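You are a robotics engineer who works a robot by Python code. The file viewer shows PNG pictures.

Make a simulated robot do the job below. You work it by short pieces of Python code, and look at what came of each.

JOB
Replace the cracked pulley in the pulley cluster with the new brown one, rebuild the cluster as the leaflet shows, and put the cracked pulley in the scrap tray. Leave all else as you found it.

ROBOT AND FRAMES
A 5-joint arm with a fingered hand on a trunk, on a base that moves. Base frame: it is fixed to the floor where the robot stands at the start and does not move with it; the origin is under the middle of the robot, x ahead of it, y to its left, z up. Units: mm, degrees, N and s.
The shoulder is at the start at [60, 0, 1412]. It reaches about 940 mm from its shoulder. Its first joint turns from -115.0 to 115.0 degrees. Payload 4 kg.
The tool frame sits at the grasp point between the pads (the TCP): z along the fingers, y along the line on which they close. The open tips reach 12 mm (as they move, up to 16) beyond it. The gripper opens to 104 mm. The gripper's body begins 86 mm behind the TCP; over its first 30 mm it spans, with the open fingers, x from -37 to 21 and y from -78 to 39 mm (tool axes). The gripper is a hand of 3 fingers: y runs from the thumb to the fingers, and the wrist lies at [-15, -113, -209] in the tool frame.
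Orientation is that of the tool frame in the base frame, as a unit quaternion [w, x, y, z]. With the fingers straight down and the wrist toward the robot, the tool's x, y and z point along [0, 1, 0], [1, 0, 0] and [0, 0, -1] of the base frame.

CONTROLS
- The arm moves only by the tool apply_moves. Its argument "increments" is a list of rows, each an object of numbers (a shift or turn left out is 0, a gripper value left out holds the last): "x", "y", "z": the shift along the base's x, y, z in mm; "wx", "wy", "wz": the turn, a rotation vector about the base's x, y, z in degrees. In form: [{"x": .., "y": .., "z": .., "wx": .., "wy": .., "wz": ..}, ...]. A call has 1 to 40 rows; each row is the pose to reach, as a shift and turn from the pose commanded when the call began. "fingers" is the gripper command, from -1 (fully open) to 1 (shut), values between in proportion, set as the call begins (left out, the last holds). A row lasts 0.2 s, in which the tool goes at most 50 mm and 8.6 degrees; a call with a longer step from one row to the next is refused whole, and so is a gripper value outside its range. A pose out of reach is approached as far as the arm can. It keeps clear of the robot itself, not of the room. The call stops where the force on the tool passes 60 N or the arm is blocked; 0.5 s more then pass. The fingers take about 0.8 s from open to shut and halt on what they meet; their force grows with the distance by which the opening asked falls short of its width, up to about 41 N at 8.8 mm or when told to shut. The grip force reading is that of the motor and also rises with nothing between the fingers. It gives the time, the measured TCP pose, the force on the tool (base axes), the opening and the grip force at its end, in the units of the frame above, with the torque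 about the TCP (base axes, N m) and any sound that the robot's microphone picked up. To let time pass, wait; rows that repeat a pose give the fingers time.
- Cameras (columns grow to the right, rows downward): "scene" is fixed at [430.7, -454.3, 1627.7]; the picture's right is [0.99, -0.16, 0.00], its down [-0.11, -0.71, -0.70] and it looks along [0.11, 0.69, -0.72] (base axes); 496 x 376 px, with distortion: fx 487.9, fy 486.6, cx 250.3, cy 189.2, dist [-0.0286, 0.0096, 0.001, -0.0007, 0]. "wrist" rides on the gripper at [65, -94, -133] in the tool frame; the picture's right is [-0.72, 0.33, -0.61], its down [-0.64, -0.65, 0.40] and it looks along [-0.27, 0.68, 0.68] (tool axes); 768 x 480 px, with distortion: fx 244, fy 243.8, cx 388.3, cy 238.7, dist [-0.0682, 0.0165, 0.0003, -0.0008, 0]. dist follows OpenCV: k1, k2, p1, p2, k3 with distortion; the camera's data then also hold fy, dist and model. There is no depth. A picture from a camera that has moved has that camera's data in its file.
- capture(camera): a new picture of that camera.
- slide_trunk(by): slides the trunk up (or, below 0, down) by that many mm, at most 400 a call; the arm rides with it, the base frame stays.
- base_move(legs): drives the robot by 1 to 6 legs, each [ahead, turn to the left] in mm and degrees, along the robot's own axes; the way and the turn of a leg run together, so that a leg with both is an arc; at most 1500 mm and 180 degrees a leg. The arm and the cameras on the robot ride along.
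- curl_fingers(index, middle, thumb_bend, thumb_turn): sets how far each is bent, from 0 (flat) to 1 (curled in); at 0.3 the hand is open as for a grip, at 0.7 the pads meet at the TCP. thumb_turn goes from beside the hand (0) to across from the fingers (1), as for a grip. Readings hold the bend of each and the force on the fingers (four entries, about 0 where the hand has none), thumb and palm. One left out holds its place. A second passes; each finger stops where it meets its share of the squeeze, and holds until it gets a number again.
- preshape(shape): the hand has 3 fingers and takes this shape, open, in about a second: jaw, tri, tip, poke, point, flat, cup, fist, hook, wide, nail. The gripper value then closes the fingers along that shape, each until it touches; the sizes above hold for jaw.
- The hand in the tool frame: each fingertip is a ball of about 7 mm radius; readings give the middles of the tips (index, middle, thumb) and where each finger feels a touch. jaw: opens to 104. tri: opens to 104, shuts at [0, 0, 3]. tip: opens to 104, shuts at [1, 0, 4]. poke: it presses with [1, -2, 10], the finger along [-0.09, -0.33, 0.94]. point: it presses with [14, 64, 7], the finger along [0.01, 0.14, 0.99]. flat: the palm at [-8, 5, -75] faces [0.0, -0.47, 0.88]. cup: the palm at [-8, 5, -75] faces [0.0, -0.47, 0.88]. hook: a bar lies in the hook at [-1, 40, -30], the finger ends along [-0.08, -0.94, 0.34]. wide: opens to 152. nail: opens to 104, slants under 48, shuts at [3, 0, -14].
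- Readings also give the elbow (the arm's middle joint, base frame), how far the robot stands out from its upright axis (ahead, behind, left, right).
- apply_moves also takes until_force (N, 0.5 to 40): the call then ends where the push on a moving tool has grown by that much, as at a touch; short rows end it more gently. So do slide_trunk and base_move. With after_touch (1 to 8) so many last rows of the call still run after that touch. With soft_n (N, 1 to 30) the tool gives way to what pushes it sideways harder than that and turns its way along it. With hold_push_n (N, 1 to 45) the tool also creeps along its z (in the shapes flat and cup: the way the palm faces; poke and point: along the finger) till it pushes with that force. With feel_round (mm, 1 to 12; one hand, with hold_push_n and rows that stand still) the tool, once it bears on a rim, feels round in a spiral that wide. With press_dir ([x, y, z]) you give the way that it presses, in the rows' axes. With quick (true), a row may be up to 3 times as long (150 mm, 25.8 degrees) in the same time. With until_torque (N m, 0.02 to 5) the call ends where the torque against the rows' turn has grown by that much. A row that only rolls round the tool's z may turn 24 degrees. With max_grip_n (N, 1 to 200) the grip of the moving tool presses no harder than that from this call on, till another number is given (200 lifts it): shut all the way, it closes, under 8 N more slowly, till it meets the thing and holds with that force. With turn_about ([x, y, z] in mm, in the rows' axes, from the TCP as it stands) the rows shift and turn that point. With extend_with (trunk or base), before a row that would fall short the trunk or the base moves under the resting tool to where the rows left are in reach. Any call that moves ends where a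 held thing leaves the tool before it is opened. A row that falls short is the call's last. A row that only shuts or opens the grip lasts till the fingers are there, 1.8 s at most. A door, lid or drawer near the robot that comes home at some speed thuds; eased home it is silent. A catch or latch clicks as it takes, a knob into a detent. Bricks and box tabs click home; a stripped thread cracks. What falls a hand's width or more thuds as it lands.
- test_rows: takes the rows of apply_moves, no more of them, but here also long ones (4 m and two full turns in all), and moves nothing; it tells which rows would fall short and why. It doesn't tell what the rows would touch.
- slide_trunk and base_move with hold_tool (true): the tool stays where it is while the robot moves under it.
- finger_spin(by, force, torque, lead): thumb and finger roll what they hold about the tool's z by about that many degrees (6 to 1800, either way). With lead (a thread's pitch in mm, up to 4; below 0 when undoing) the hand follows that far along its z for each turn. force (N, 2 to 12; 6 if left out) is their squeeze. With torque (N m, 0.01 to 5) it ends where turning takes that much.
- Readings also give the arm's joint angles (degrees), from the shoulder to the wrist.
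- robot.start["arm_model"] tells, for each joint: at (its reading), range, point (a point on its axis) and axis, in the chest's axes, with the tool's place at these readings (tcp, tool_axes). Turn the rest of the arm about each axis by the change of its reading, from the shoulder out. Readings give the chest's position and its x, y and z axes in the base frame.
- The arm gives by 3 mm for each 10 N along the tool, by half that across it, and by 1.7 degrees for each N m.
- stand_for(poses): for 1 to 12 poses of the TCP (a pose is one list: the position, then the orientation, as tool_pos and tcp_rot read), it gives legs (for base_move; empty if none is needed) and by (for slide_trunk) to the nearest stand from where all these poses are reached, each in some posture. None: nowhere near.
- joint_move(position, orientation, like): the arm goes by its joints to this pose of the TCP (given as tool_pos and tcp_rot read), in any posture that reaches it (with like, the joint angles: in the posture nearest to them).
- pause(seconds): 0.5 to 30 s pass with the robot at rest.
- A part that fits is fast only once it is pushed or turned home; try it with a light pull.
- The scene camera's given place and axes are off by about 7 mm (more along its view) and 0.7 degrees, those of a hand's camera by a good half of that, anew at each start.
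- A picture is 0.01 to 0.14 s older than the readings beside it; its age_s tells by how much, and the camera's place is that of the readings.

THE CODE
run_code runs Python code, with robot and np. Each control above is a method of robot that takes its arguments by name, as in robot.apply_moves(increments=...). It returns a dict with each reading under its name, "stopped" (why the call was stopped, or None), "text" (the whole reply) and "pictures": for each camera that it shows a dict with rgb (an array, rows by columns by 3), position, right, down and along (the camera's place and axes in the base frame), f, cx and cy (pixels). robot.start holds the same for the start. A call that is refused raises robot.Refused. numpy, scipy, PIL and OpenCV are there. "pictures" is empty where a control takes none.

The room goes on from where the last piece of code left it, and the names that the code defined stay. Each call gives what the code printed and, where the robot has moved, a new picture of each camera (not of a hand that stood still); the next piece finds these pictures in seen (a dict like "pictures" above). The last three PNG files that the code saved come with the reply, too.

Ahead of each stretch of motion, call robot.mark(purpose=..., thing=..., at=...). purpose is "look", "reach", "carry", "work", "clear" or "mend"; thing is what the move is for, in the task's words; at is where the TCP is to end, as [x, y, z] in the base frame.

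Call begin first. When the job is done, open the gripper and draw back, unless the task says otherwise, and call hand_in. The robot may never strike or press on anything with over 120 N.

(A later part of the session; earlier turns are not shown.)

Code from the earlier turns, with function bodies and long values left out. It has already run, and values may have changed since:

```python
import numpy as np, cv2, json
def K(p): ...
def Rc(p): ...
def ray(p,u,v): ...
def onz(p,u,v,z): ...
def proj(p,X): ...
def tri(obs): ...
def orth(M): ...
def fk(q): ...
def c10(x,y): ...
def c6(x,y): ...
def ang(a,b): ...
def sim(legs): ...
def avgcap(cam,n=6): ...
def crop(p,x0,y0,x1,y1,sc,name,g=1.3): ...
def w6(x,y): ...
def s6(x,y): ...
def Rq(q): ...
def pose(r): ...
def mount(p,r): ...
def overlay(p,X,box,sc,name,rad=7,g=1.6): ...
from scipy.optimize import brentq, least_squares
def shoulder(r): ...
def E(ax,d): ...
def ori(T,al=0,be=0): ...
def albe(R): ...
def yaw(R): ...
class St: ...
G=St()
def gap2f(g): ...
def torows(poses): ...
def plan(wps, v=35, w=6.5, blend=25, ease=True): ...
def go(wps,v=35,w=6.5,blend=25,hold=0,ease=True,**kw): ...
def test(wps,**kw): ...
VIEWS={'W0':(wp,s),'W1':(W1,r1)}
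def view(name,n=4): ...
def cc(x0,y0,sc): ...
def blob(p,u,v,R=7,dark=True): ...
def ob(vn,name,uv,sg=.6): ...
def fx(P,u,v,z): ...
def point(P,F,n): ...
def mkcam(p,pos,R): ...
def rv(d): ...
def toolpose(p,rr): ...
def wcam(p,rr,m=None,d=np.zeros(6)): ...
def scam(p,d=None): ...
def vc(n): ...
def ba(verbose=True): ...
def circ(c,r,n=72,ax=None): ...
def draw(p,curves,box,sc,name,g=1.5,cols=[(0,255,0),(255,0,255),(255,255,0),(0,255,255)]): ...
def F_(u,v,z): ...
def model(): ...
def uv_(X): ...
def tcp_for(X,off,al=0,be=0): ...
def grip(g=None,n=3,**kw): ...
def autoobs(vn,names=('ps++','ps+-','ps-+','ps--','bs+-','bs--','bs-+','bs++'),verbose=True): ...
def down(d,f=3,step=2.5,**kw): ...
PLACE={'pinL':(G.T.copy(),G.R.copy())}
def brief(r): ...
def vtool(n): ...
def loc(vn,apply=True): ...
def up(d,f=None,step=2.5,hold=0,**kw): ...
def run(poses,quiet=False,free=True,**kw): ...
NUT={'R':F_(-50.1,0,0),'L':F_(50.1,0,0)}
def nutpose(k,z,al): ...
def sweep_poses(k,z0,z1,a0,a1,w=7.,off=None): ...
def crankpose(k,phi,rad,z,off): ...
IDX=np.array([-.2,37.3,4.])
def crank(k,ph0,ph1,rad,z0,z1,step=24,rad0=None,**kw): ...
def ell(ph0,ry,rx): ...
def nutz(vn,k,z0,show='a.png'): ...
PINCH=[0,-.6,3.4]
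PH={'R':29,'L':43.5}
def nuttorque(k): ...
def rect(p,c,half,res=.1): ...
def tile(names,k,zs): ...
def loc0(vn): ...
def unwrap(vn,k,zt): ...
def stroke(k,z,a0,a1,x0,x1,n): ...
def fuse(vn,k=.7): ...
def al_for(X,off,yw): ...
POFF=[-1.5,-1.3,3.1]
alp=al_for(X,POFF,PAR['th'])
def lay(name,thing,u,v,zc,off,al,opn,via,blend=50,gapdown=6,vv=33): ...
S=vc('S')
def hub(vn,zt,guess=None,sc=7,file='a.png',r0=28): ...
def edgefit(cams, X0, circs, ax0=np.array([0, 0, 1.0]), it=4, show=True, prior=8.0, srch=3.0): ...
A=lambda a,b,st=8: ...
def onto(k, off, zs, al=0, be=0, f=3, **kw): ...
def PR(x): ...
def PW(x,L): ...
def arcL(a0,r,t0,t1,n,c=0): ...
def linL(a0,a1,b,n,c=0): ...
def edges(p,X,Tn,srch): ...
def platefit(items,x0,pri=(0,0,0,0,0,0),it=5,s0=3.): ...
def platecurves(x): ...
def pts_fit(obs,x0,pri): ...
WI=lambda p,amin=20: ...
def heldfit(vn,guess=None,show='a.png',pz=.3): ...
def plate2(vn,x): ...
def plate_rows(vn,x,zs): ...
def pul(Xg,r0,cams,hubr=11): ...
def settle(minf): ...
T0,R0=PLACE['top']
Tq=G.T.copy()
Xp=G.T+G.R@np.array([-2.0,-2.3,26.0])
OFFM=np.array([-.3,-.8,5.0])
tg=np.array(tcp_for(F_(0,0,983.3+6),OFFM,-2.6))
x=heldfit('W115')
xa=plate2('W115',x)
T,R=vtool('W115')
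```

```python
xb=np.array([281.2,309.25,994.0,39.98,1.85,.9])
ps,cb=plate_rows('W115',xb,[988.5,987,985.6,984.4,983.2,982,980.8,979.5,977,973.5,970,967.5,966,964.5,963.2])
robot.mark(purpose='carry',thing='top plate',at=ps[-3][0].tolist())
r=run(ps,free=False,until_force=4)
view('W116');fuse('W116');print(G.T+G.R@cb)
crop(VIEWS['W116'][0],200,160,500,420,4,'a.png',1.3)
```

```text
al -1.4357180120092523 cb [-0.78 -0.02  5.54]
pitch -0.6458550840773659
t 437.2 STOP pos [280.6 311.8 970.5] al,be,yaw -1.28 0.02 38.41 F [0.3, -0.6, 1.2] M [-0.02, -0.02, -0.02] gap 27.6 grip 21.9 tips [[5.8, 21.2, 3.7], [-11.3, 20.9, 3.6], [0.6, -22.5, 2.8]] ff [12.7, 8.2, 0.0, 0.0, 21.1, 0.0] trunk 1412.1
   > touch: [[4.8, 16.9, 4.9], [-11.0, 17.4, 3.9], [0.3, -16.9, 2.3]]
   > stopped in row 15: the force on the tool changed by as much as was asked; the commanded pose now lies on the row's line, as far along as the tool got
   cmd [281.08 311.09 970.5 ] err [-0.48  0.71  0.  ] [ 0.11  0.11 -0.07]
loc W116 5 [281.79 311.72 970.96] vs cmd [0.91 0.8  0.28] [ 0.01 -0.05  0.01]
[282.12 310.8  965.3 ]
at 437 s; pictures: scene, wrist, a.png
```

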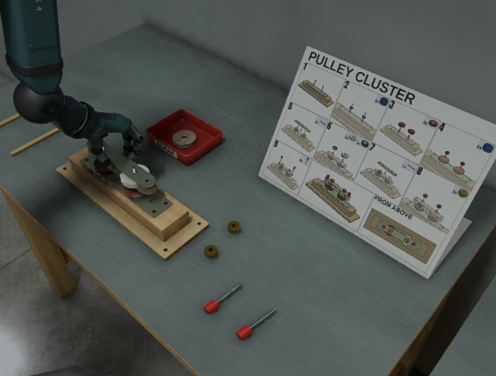

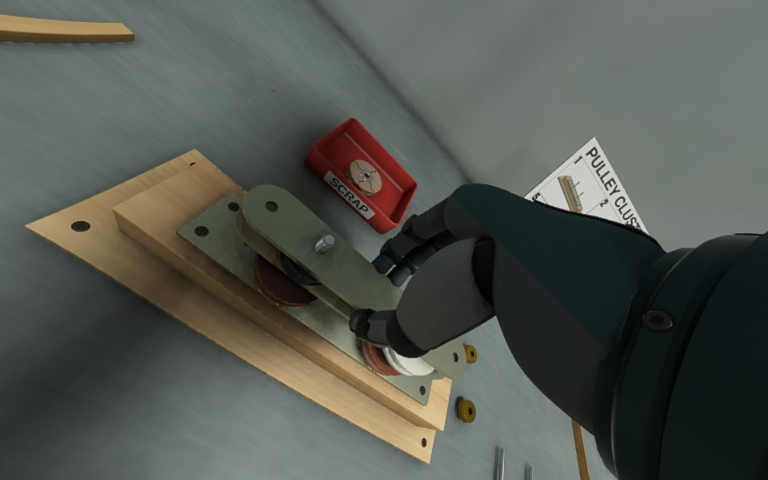

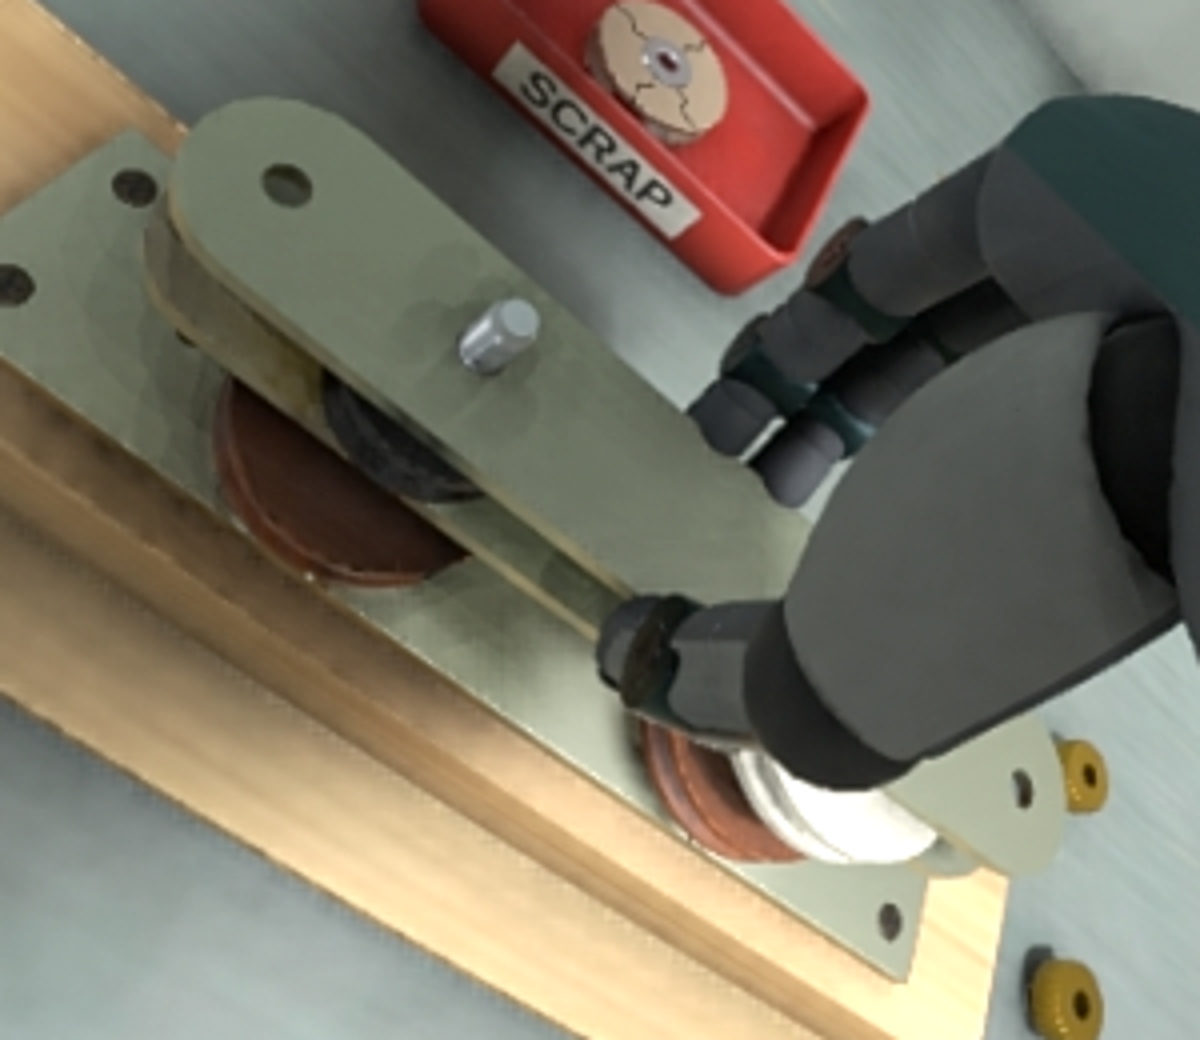

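```python
T0,R0=PLACE['nutL'];Xn=np.r_[(T0+R0@[.2,-3.3,3.6])[:2],876.3];print(Xn)
tg=np.array(tcp_for(np.r_[Xn[:2],870.8],PINCH,0));print(tg)
robot.mark(purpose='clear',thing='top plate',at=(G.T+[0,0,40]).tolist())
r=grip(52,n=1,max_grip_n=10)
robot.mark(purpose='reach',thing='brass nut',at=tg[:3].tolist())
Tq=G.T.copy()
r=go([np.r_[Tq+[0,0,46],albe(G.R)],[420,225,1005,0,0],tg+[0,0,75,0,0],tg+[0,0,36,0,0]],blend=22,v=36)
r=robot.preshape(shape='tip');G.r=r;brief(r)
view('W117');p=vc('W117');u,v=proj(p,Xn)[0]
draw(p,[circ(Xn,12.5),circ(Xn,4.4),circ(Xn-[0,0,10],12.5)],(u-40,v-40,u+40,v+40),11,'a.png',1.5)
S['rgb']=avgcap('scene',8)['rgb'];us,vs=proj(S,Xn)[0]
draw(S,[circ(Xn,12.5),circ(Xn,4.4),circ(Xn-[0,0,10],12.5)],(us-15,vs-15,us+15,vs+15),20,'b.png',1.8)
```

```text
[495.05 181.07 876.3 ]
[495.64 181.18 874.2    0.     0.  ]
t 438.5  pos [280.6 311.8 970. ] al,be,yaw -1.28 0.02 38.41 F [1.1, 0.2, 0.0] M [-0.02, -0.02, -0.01] gap 52.0 grip 0.1 tips [[6.1, 32.8, 4.1], [-10.5, 33.3, 3.9], [0.0, -34.3, 3.8]] ff [0.2, 0.1, 0.0, 0.0, 0.0, 0.0] trunk 1412.2
   > mean force: [0.14, 0.02, 0.67]
   cmd [281.57 311.53 970.83] err [-0.97  0.27 -0.83] [ 0.14  0.06 -0.07]
t 441.3  pos [497.1 181.7 910.9] al,be,yaw 0.10 0.23 10.55 F [0.8, -0.2, 0.5] M [0.0, 0.01, 0.02] gap 51.8 grip 0.1 tips [[6.1, 32.8, 4.1], [-10.5, 33.3, 3.9], [0.0, -34.3, 3.8]] ff [0.1, 0.0, 0.0, 0.0, 0.0, 0.1] trunk 1412.2
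   cmd [495.93 181.28 910.34] err [1.17 0.42 0.56] [ 0.05  0.2  -0.14]
t 442.2  pos [496.7 181.6 911.1] al,be,yaw 0.01 0.16 10.55 F [0.2, -0.1, 1.2] M [0.0, 0.01, 0.03] gap 95.5 grip 0.0 tips [[0.9, 54.6, 3.4], [-9.7, -2.2, -42.7], [-0.1, -59.1, 2.2]] ff [0.0, 0.0, 0.1, 0.0, 0.1, 0.1] trunk 1412.2
at 443 s; pictures: scene, wrist, a.png, b.png
```

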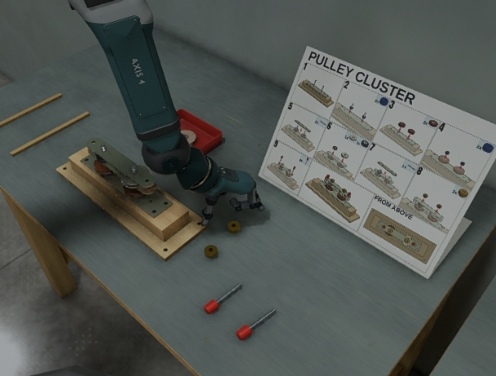

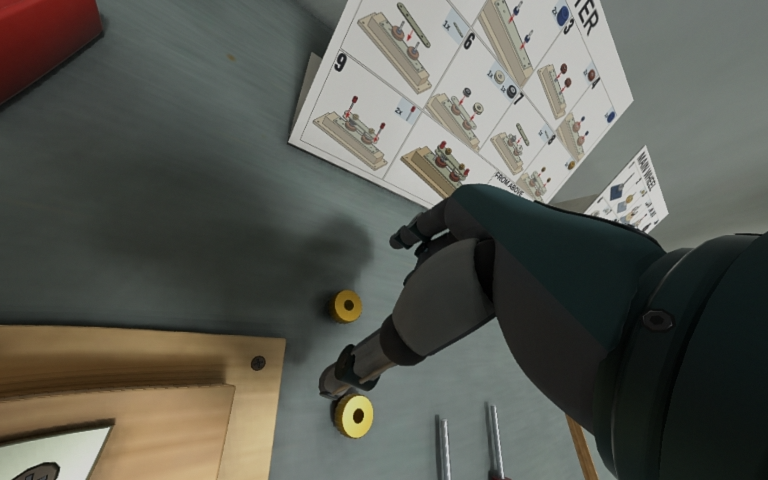

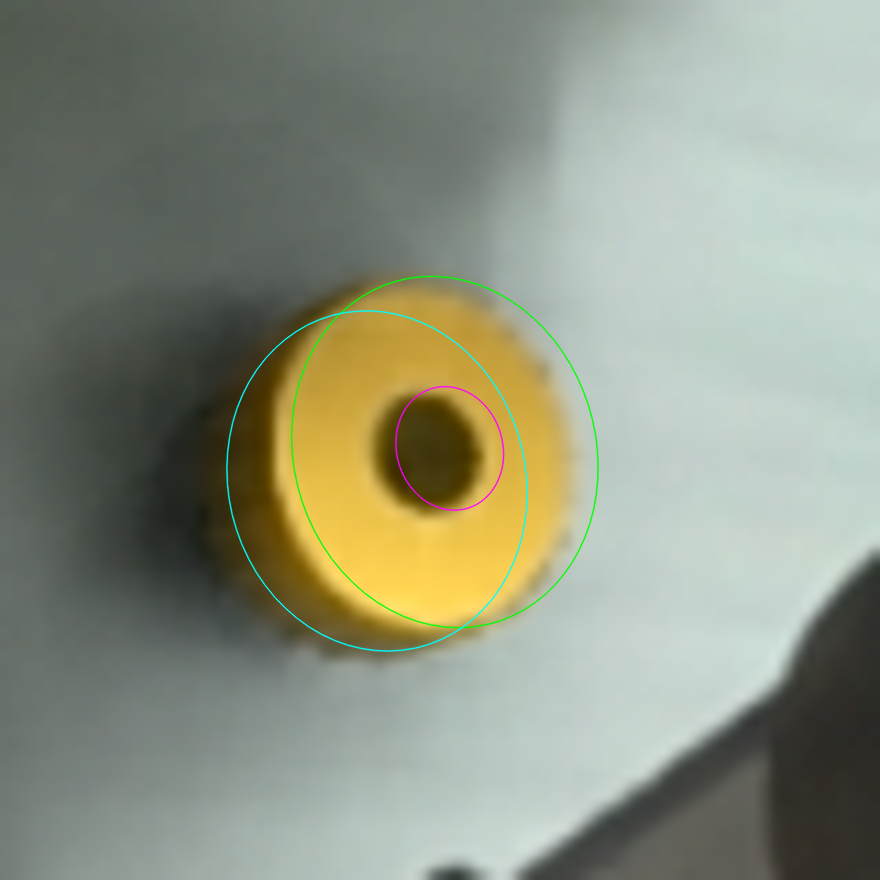

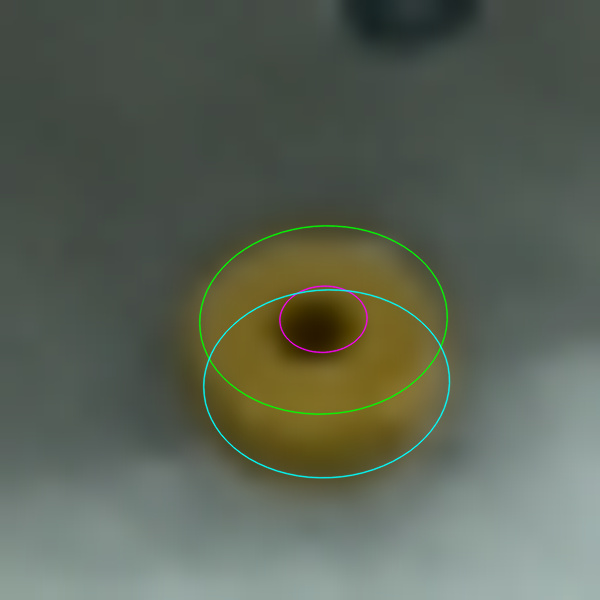

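```python
h=cc(int(u-40),int(v-40),11)(428,454);hs=cc(int(us-15),int(vs-15),20)(315,327);T,R=vtool('W117')
X,e=tri([(p,*h),(S,*hs)]);print(X,e,R.T@(X-T),onz(p,*h,875.8))
X=onz(p,*h,875.6);Xn=(G.T*.5+T*.5)+R@(R.T@(X-T));print(Xn)
tg=np.array(tcp_for(np.r_[Xn[:2],870.3],[.2,-1.2,3.4],0));print(tg)
robot.mark(purpose='reach',thing='brass nut',at=tg[:3].tolist())
r=go([tg+[0,0,14,0,0],tg],v=10,fingers=gap2f(40))
view('W118');p=vc('W118');T,R=vtool('W118');X=T+R@[.2,-1.2,-1.8];u,v=proj(p,X)[0]
draw(p,[circ(X,12.5),circ(X,4.4),circ(X-[0,0,10],12.5)],(u-45,v-45,u+45,v+45),10,'a.png',1.5)
```

```text
[494.3  181.57 874.64] [0.1, 0.1] [ 0.89 -1.9  36.29] [493.71 181.9  875.8 ]
[493.59 181.95 875.31]
[494.81 181.98 873.7    0.     0.  ]
t 444.5  pos [495.8 181.  874.1] al,be,yaw 0.02 0.16 10.71 F [0.3, 0.8, -0.2] M [-0.03, 0.02, -0.01] gap 39.1 grip 0.2 tips [[0.0, 25.6, 3.8], [-9.1, -3.9, -46.9], [1.1, -27.0, 2.5]] ff [0.0, 0.0, 0.1, 0.1, 0.0, 0.0] trunk 1412.2
   cmd [495.01 181.78 873.78] err [ 0.79 -0.78  0.32] [-0.01  0.13 -0.09]
at 444 s; pictures: scene, wrist, a.png
```

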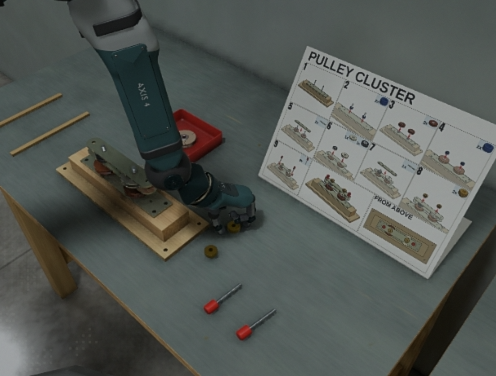

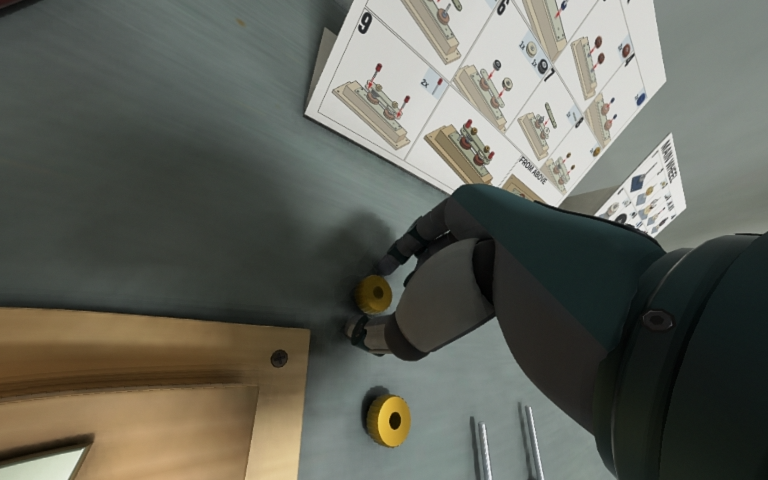

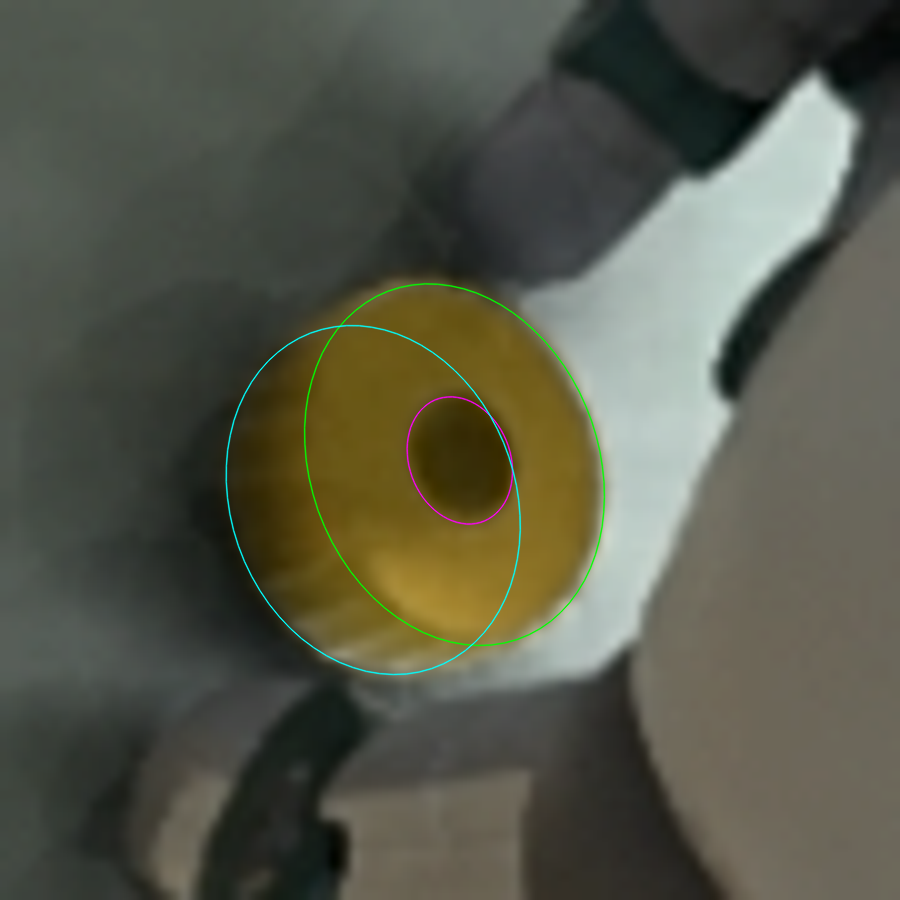

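```python
r=grip(None,n=2,max_grip_n=10)
if settle(7):
    view('W119')
    OFFN=np.array([.2,-2.2,14.2])
    tg=np.array(tcp_for(NUT['L']+[0,0,983.3+5],OFFN,0));print(tg)
    robot.mark(purpose='carry',thing='brass nut',at=[tg[0],tg[1],989])
    r=go([np.r_[G.T+[0,0,40],0,0],[420,235,1015,0,0],tg+[0,0,20,0,0],tg],blend=45,v=35)
    view('W120');fuse('W120');print(G.T,albe(G.R))
    p=vc('W120');T,R=vtool('W120');X=T+R@[.2,-2.2,-1.8];u,v=proj(p,X)[0]
    draw(p,[circ(X,12.5),circ(X,4.4),circ(X-[0,0,10],12.5)],(u-45,v-45,u+45,v+45),10,'a.png',1.8)
    S['rgb']=avgcap('scene',8)['rgb'];us,vs=proj(S,X)[0]
    draw(S,[circ(X,12.5),circ(X,4.4),circ(X-[0,0,10],12.5),circ(NUT['L']+[0,0,983.3],4)],(us-20,vs-20,us+20,vs+25),20,'b.png',2.)
```

```text
t 446.2  pos [496.  181.1 873.8] al,be,yaw 0.02 0.16 10.71 F [-0.4, 0.7, 0.2] M [0.01, 0.01, 0.01] gap 20.7 grip 9.8 tips [[0.4, 16.3, 3.8], [-8.3, -3.5, -52.5], [0.3, -19.6, 2.0]] ff [8.9, 0.0, 0.1, 0.0, 8.9, 0.0] trunk 1412.2
   > mean force: [0.12, -0.07, 0.04]
   > touch: [[0.8, 11.8, 3.8], -, [-0.2, -13.0, 3.3]]
   cmd [495.01 181.78 873.78] err [ 0.99 -0.68  0.02] [-0.01  0.13 -0.09]
[ 252.32  351.05 1002.5     0.      0.  ]
t 449.6  pos [ 249.8  353.  1001.6] al,be,yaw 0.24 -0.27 43.59 F [0.0, 0.0, 0.1] M [0.04, -0.02, 0.02] gap 20.7 grip 9.4 tips [[0.4, 16.3, 3.8], [-9.5, -3.5, -57.8], [0.3, -19.6, 2.0]] ff [8.8, 0.0, 0.0, 0.0, 8.8, 0.1] trunk 1412.2
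   > touch: [[1.6, 11.6, 3.8], -, [0.1, -13.3, 2.7]]
   cmd [ 251.81  351.44 1002.32] err [-2.01  1.56 -0.72] [ 0.29 -0.02  0.06]
loc W120 5 [ 250.68  352.17 1001.82] vs cmd [ 0.59  0.03 -0.11] [ 0.01 -0.01 -0.02]
[ 251.02  351.95 1001.97] (np.float64(0.06706692614139194), np.float64(-0.13843533985400513))
at 450 s; pictures: scene, wrist, a.png, b.png
```

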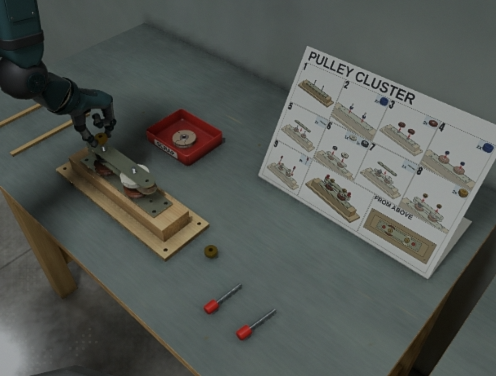

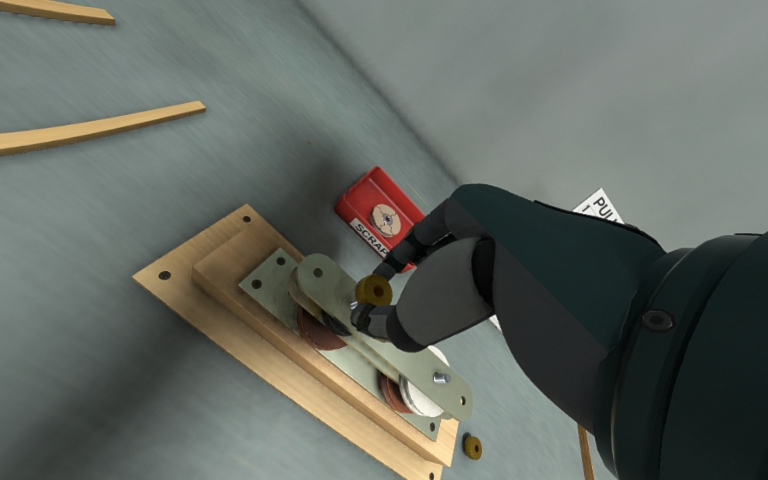

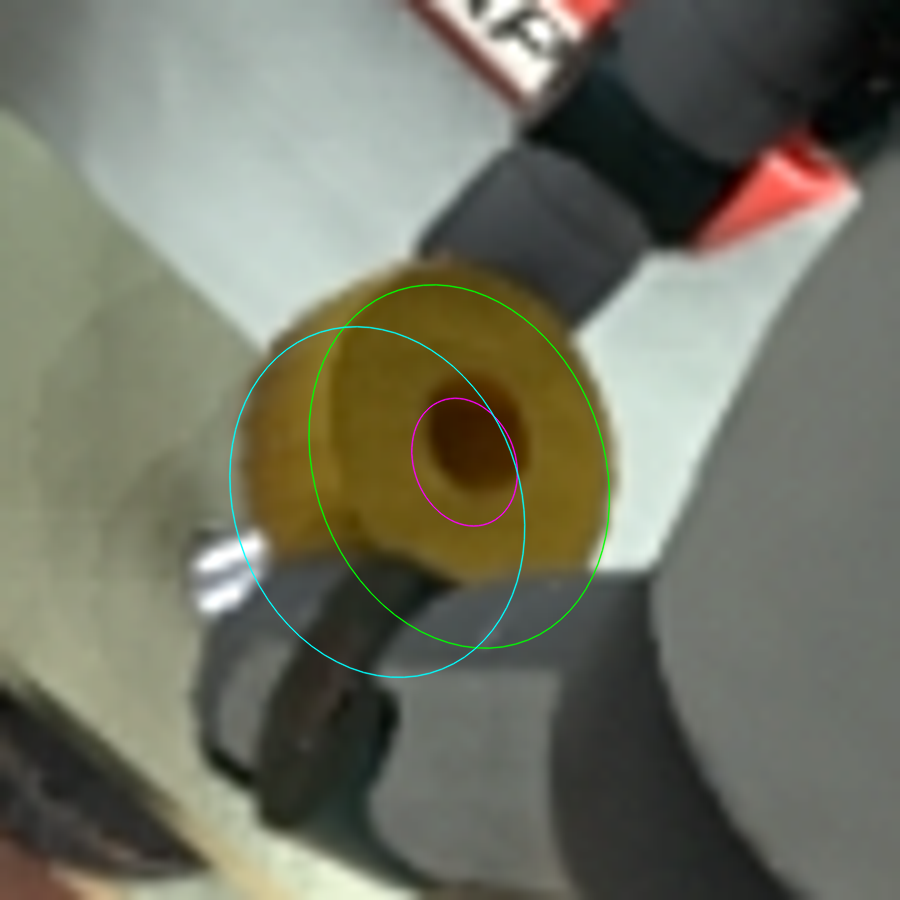

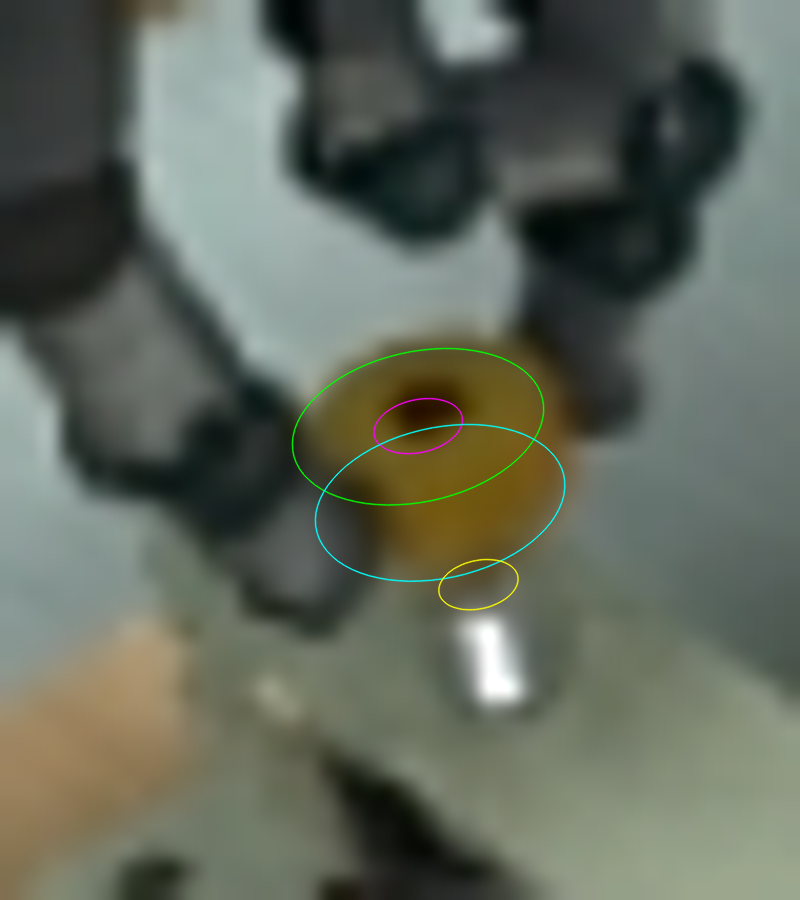

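```python
h=cc(int(u-45),int(v-45),10)(478,433);hs=cc(int(us-20),int(vs-20),20)(427,408)
X,e=tri([(p,*h),(S,*hs)]);print(X,e,R.T@(X-T),NUT['L'])
yw=yaw(R)
X1,ax,M=edgefit([p,S],X,[(0,4.3,0,A(0,360,15)),(0,12.5,0,A(-110,-15,8)+A(60,130,8)),(0,12.5,-10,A(60,130,8)),(1,4.3,0,A(0,360,30))],prior=4)
print('in tool',R.T@(X1-T),R.T@ax, 'bottom',R.T@(X1-16*ax-T))
u1,v1=proj(p,X1)[0];draw(p,[circ(X1,12.5,ax=ax),circ(X1,4.3,ax=ax),circ(X1-ax*10,12.5,ax=ax)],(u1-35,v1-35,u1+35,v1+35),12,'a.png',2.2)
```

```text
[ 250.    352.33 1004.52] [0.0, 0.0] [ 0.59 -0.37 -2.7 ] [250.58 349.68   0.  ]
centre [ 250.24  352.34 1004.16] axis [ 0.06 -0.01  1.  ] tilt 3.3 rms 0.37 68
in tool [ 0.44 -0.2  -2.34] [-0.04  0.04 -1.  ] bottom [ 1.14 -0.84 13.63]
at 450 s; pictures: a.png
```

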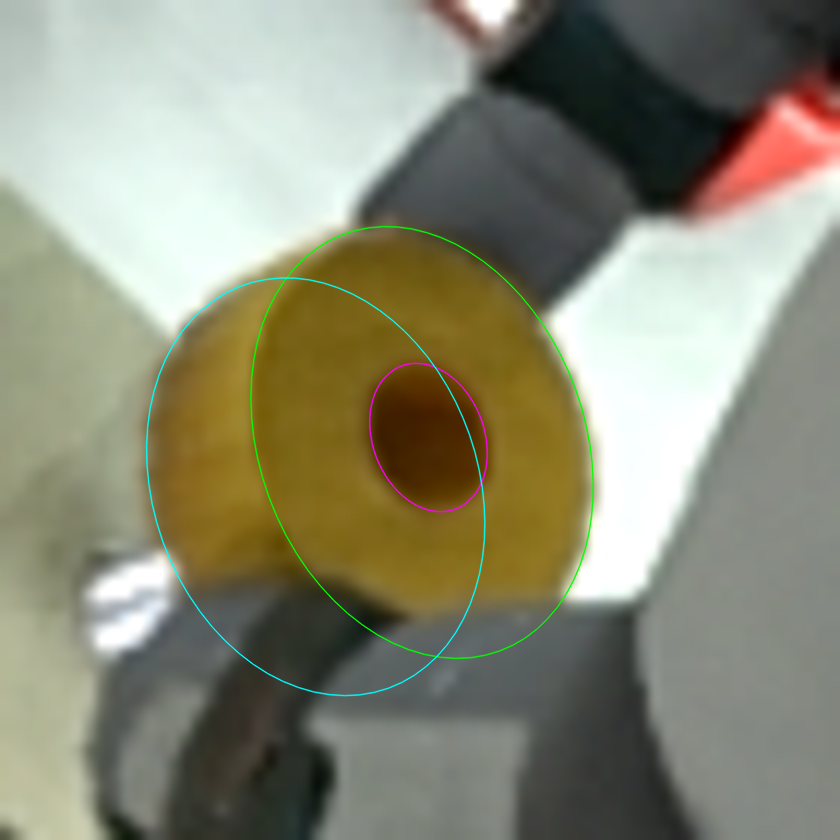

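```python
OFFN=np.array([.85,-.55,13.5])
robot.mark(purpose='carry',thing='brass nut',at=[251.5,349.5,988.5])
r=onto('L',OFFN,[987,985.5,984.3,983.1,981.9,980.5,979,977.5,976,974.5,973,972],f=3)
view('W121');fuse('W121');print(G.T+G.R@OFFN)
p=vc('W121');T,R=vtool('W121');X=T+R@[.5,-.3,-2.5];u,v=proj(p,X)[0];print(X)
draw(p,[circ(X,12.5),circ(X,4.4),circ(X-[0,0,10],12.5)],(u-45,v-45,u+45,v+45),10,'a.png',1.8)
```

```text
t 452.4 STOP pos [252.  349.2 988.8] al,be,yaw -0.23 -0.35 43.48 F [0.3, 1.5, 0.6] M [0.01, 0.01, -0.03] gap 21.5 grip 10.3 tips [[0.4, 16.3, 3.8], [-8.7, -2.9, -59.6], [0.9, -17.6, 3.8]] ff [9.5, 0.1, 0.0, 0.0, 9.7, 0.0] trunk 1412.2
   > touch: [[1.2, 11.6, 3.9], -, [1.4, -13.1, 3.0]]
   > stopped in row 11: the force on the tool changed by as much as was asked; the commanded pose now lies on the row's line, as far along as the tool got
   cmd [251.57 349.44 988.8 ] err [ 0.43 -0.24  0.  ] [ 0.07 -0.41  0.07]
loc W121 5 [251.72 349.15 988.64] vs cmd [ 0.54  0.59 -0.02] [ 0.01 -0.02 -0.01]
[250.71 349.48 975.19]
[251.15 349.31 991.14]
at 452 s; pictures: scene, wrist, a.png
```

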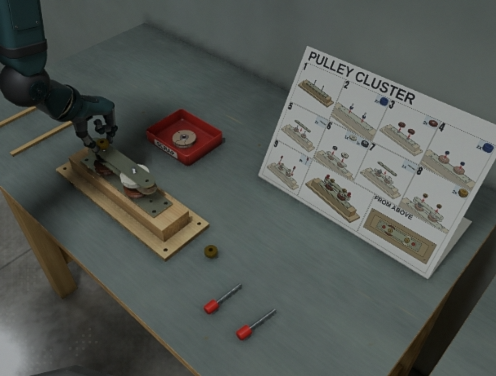

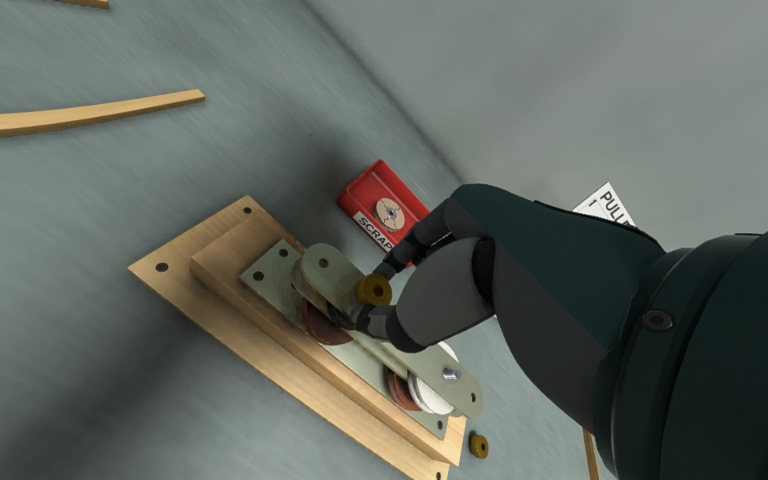

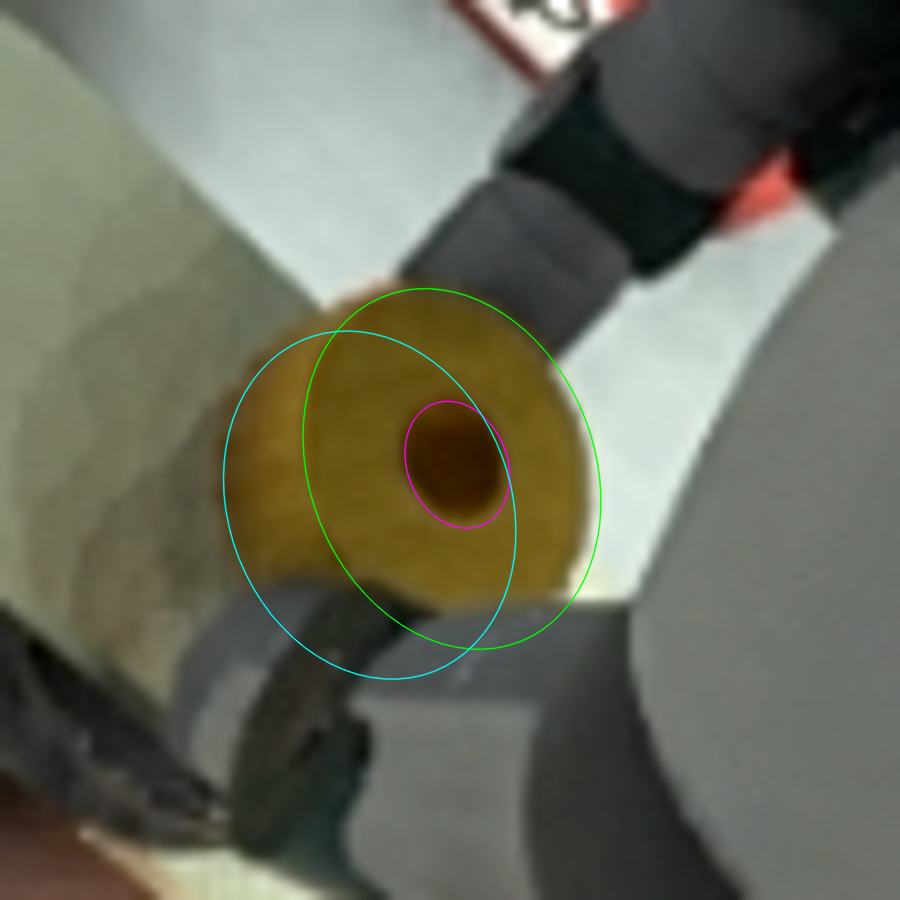

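```python
k='L'
robot.mark(purpose='work',thing='brass nut',at=crankpose(k,PH[k],22,986.5,IDX)[0].tolist())
r=grip(60,n=1,max_grip_n=22)
T1,R1=crankpose(k,PH[k],22,986.8,IDX)
r=run([((G.T+T1)/2,ori((G.T+T1)/2)),(T1,R1)],free=False)
view('W122');z0=nutz('W122',k,991,show=None)
r=crank(k,PH[k],PH[k]-720,ell(PH[k],10.5,16),986.5,984,step=24,until_force=15)
view('W123');z1=nutz('W123',k,989)
```

```text
t 453.7  pos [252.1 348.3 988. ] al,be,yaw -0.17 -0.20 43.33 F [0.5, 0.9, 0.1] M [0.01, -0.01, -0.02] gap 59.9 grip 0.1 tips [[-0.1, 36.4, 4.2], [-8.6, -4.2, -47.7], [0.4, -38.3, 3.1]] ff [0.1, 0.1, 0.0, 0.1, 0.1, 0.0] trunk 1412.2
   > mean force: [-0.5, 0.69, 0.17]
   cmd [251.68 349.24 988.69] err [ 0.42 -0.94 -0.69] [-0.   -0.19 -0.13]
t 454.5  pos [240.  339.4 990.9] al,be,yaw 0.14 -0.32 43.48 F [-0.7, 0.1, 0.7] M [0.0, 0.0, -0.03] gap 59.9 grip 0.0 tips [[-0.1, 36.4, 4.2], [-9.3, -4.8, -47.2], [0.4, -38.3, 3.1]] ff [0.0, 0.0, 0.1, 0.1, 0.0, 0.1] trunk 1412.2
   cmd [239.38 339.26 990.8 ] err [0.62 0.14 0.1 ] [ 0.32 -0.14 -0.08]
loc W122 6 [240.24 338.89 990.9 ] vs cmd [ 0.86 -0.37  0.1 ] [ 0.08 -0.1   0.  ]
nut top 990.97 res px [0.18 0.36]
t 461.9  pos [232.6 333.9 988.1] al,be,yaw 0.14 -0.32 43.48 F [2.5, 6.1, -2.2] M [-0.01, 0.03, 0.1] gap 63.3 grip 0.1 tips [[0.1, 40.8, 3.9], [-9.3, -4.8, -47.2], [0.4, -38.3, 3.1]] ff [6.0, 0.0, 0.1, 0.0, 0.1, 0.0] trunk 1413.0
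   > touch: [[0.1, 36.3, 3.9], -, -]
   cmd [231.04 331.34 988.  ] err [1.56 2.56 0.1 ] [ 0.32 -0.14 -0.09]
loc W123 6 [233.29 333.97 988.41] vs cmd [2.26 2.63 0.41] [ 0.14 -0.13 -0.03]
nut top 989.06 res px [0.25 0.48]
at 462 s; pictures: scene, wrist, a.png
```

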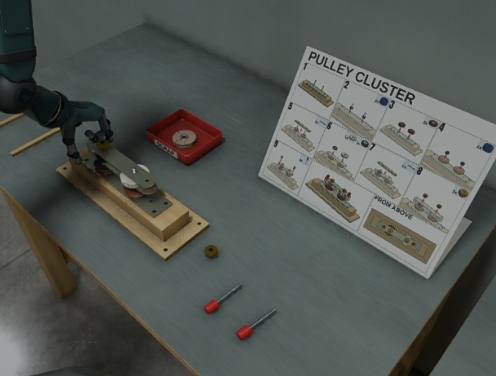

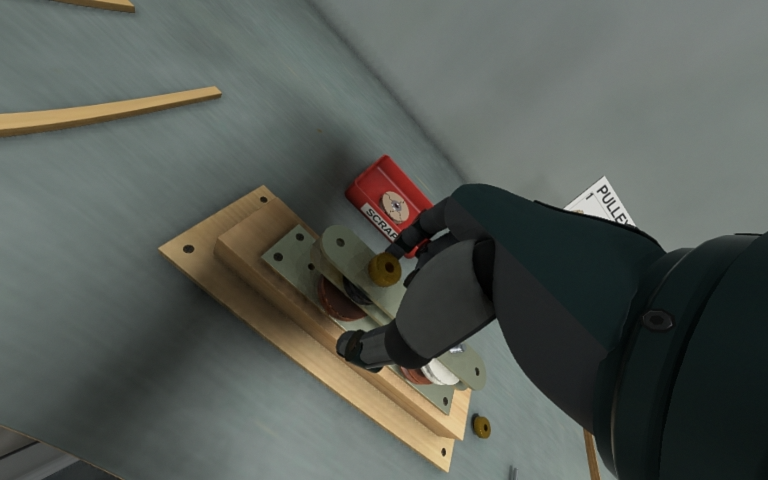

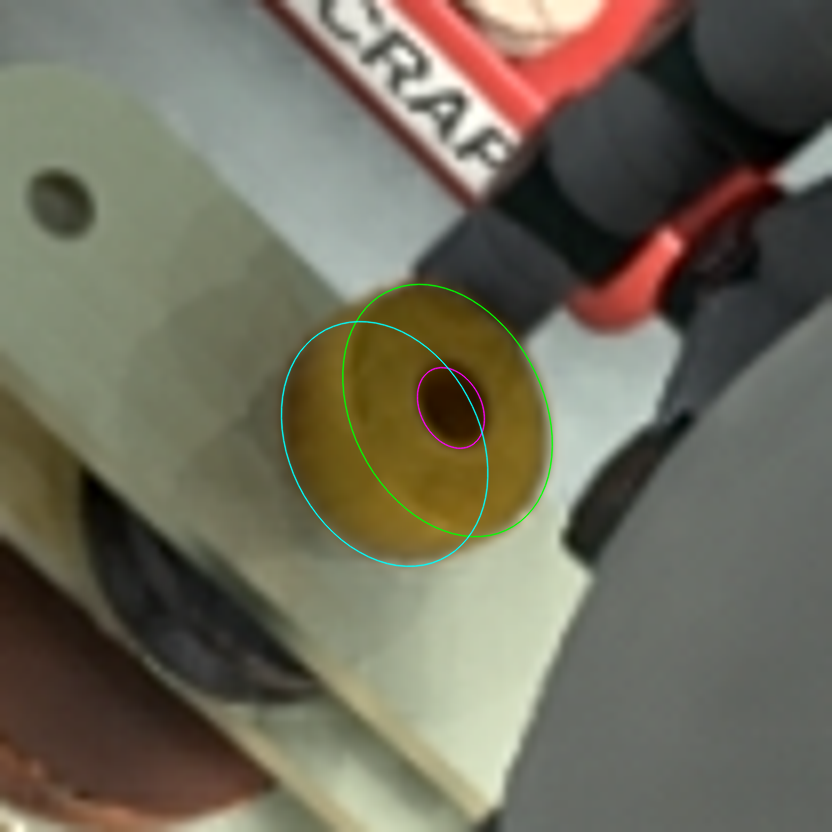

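```python
r=crank(k,PH[k],PH[k]-1080,ell(PH[k],10.5,16),984,981.6,step=27,until_force=18)
view('W124');z1=nutz('W124',k,987);nuttorque(k)
```

```text
t 472.5  pos [232.8 335.  986.9] al,be,yaw 0.15 -0.06 43.59 F [0.8, 5.6, -0.3] M [0.0, 0.01, 0.1] gap 64.0 grip 0.0 tips [[-0.5, 40.7, 4.2], [-9.3, -4.8, -47.2], [0.4, -38.3, 3.1]] ff [4.9, 0.0, 0.1, 0.0, 0.0, 0.1] trunk 1412.9
   > touch: [[0.0, 35.5, 4.2], -, -]
   cmd [231.04 331.34 985.6 ] err [1.76 3.66 1.3 ] [0.15 0.06 0.02]
loc W124 6 [232.59 334.76 986.51] vs cmd [1.55 3.42 0.91] [0.07 0.06 0.05]
nut top 985.96 res px [0.2  0.38]
torque about nut 0.012 nut in tool [-1.64 22.99  4.92]
at 473 s; pictures: scene, wrist, a.png
```

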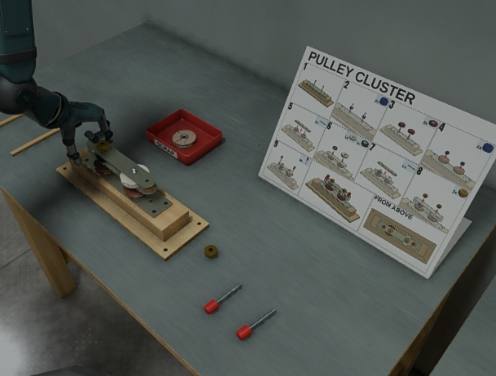

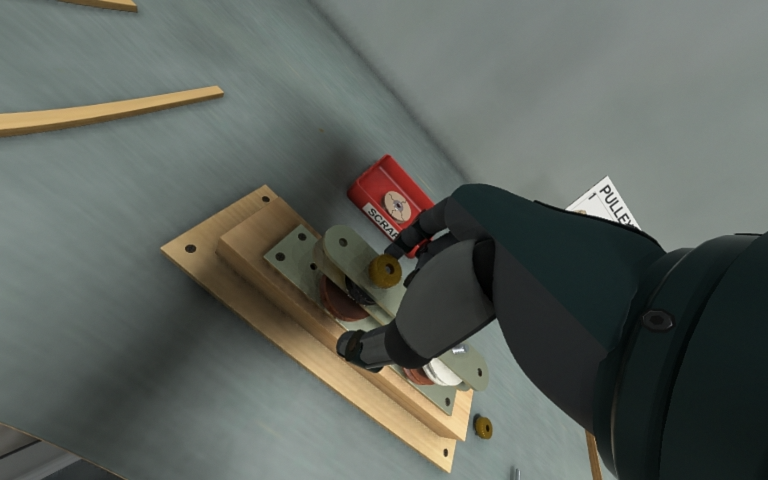

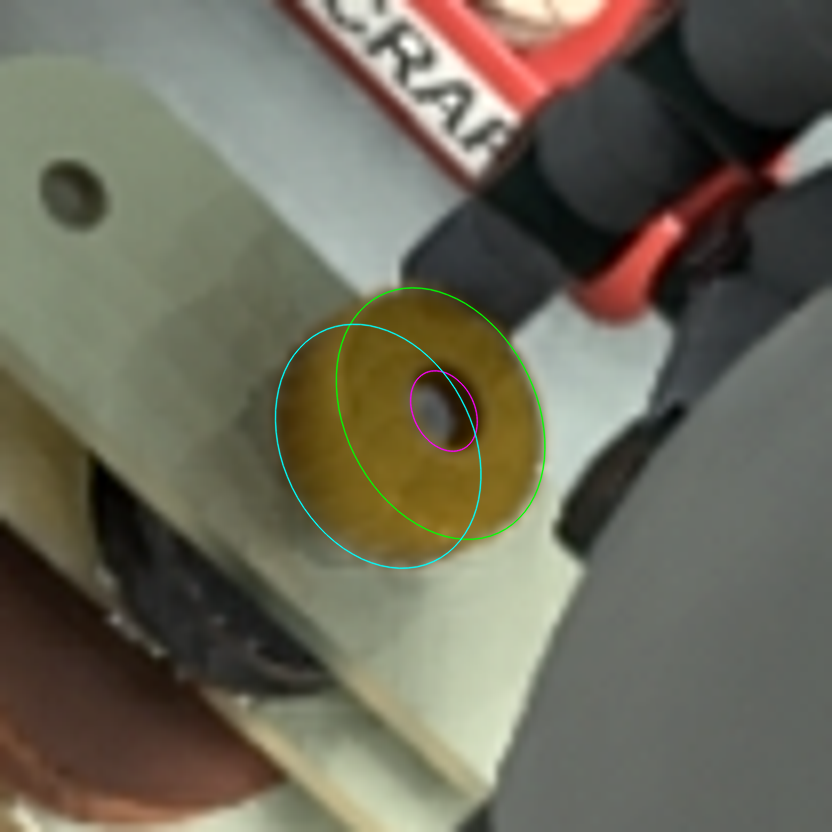

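```python
def holepos(p,a,z,r_=3.5):
    x=np.r_[F_(0,0,z),38.3,0,0];L,Tn=arcL(a,r_,0,345,24);sh=np.zeros(2)
    for i in range(3):
        xx=x.copy();xx[:2]+=sh
        ok,e,n=edges(p,PW(xx,L),Tn@PR(xx).T,2.)
        if ok.sum()<6: return None
        f=lambda s:((proj(p,PW(x,L[ok])+np.r_[s[:2],0])-e[ok])*n[ok]).sum(1)+s[2]
        sh=least_squares(f,np.r_[sh,0],loss='soft_l1',f_scale=.2).x[:2]
    return np.round(uv_(PW(x,[a,0,0])[0]+np.r_[sh,0]),2)
for vn in('W120','W121','W122','W123','W124'):
    p=vc(vn);print(vn,holepos(p,88.3,969.6),holepos(p,-88.3,969.6))
print('mid',[(vn,holepos(vc(vn),88.3,951.6)) for vn in('W105','W106','W107','W110','W111','W112')],[(vn,holepos(vc(vn),-88.3,951.6)) for vn in('W105','W106','W107')])
for vn in ('W22','W25','W31','W40','W50','W58'):
    if vn in VIEWS:
        try: p=vc(vn);print('orig',vn,holepos(p,88.3,969.6),holepos(p,-88.3,969.6))
        except Exception as e: print(vn,e)
p=vc('W124');x=np.r_[F_(0,0,969.6),38.3,0,0];xm=np.r_[F_(0,0,951.6),38.3,0,0]
draw(p,platecurves(x)+platecurves(xm)[:1],(270,205,510,415),5,'a.png',1.4)
```

```text
W120 [88.16  0.68] [-88.9    0.98]
W121 [88.07  0.71] [-88.86   0.99]
W122 [88.17  0.75] [-88.81   1.02]
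W123 [88.24  0.64] [-88.67   0.93]
W124 [88.14  0.68] [-88.8   0.9]
mid [('W105', array([88.07, -1.  ])), ('W106', array([88.1 , -1.01])), ('W107', array([87.9 , -0.82])), ('W110', array([87.84, -0.57])), ('W111', array([87.86, -0.59])), ('W112', array([87.9 , -0.44]))] [('W105', array([-89.65,   1.3 ])), ('W106', array([-88.92,   1.06])), ('W107', array([-89.07,   0.74]))]
orig W22 [88.48 -0.04] None
orig W25 [88.17 -0.09] None
orig W31 [88.25 -0.16] None
orig W40 [88.04 -0.04] [-89.13   0.45]
orig W50 [87.85 -0.07] [-89.57   0.27]
orig W58 [88.01 -0.05] [-88.93   0.39]
at 473 s; pictures: a.png
```

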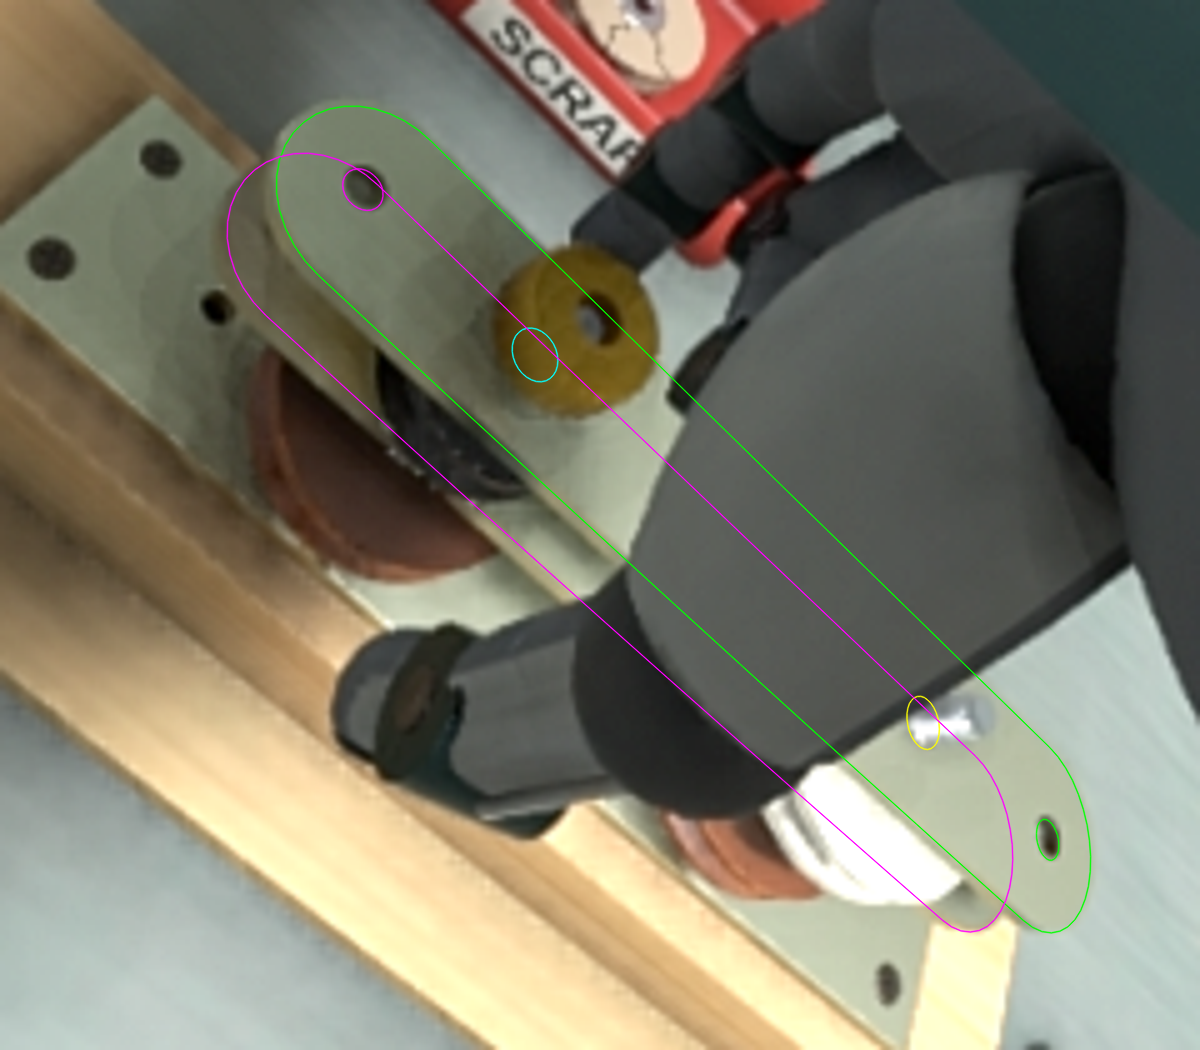

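```python
r=crank(k,PH[k],PH[k]-360,ell(PH[k],10.5,16),981.6,981.3,step=24,until_force=17)
view('W125');z1=nutz('W125',k,986);nuttorque(k);p=vc('W125');print(holepos(p,88.3,969.6),holepos(p,-88.3,969.6))
```

```text
t 475.0 STOP pos [222.3 306.3 987.2] al,be,yaw 0.10 0.05 42.10 F [1.0, -11.8, 4.1] M [0.11, -0.11, -0.35] gap 57.1 grip 0.0 tips [[1.0, 34.0, 4.3], [-9.3, -4.8, -47.2], [0.4, -38.3, 3.1]] ff [11.7, 0.1, 0.0, 0.0, 0.0, 0.1] trunk 1412.8
   > touch: [[4.9, 40.2, 0.1], -, -]
   > stopped in row 9: the force on the tool changed by as much as was asked; the commanded pose now lies on the row's line, as far along as the tool got
   cmd [224.13 312.03 985.49] err [-1.83 -5.73  1.71] [0.05 0.1  0.3 ]
loc W125 6 [220.69 306.14 987.19] vs cmd [-3.44 -5.9   1.7 ] [-0.18  0.06  0.34]
nut top 985.99 res px [1.02 1.5 ]
torque about nut 0.027 nut in tool [13.21 50.07  5.18]
[88.11  1.27] [-87.73   1.08]
at 475 s; pictures: scene, wrist, a.png
```

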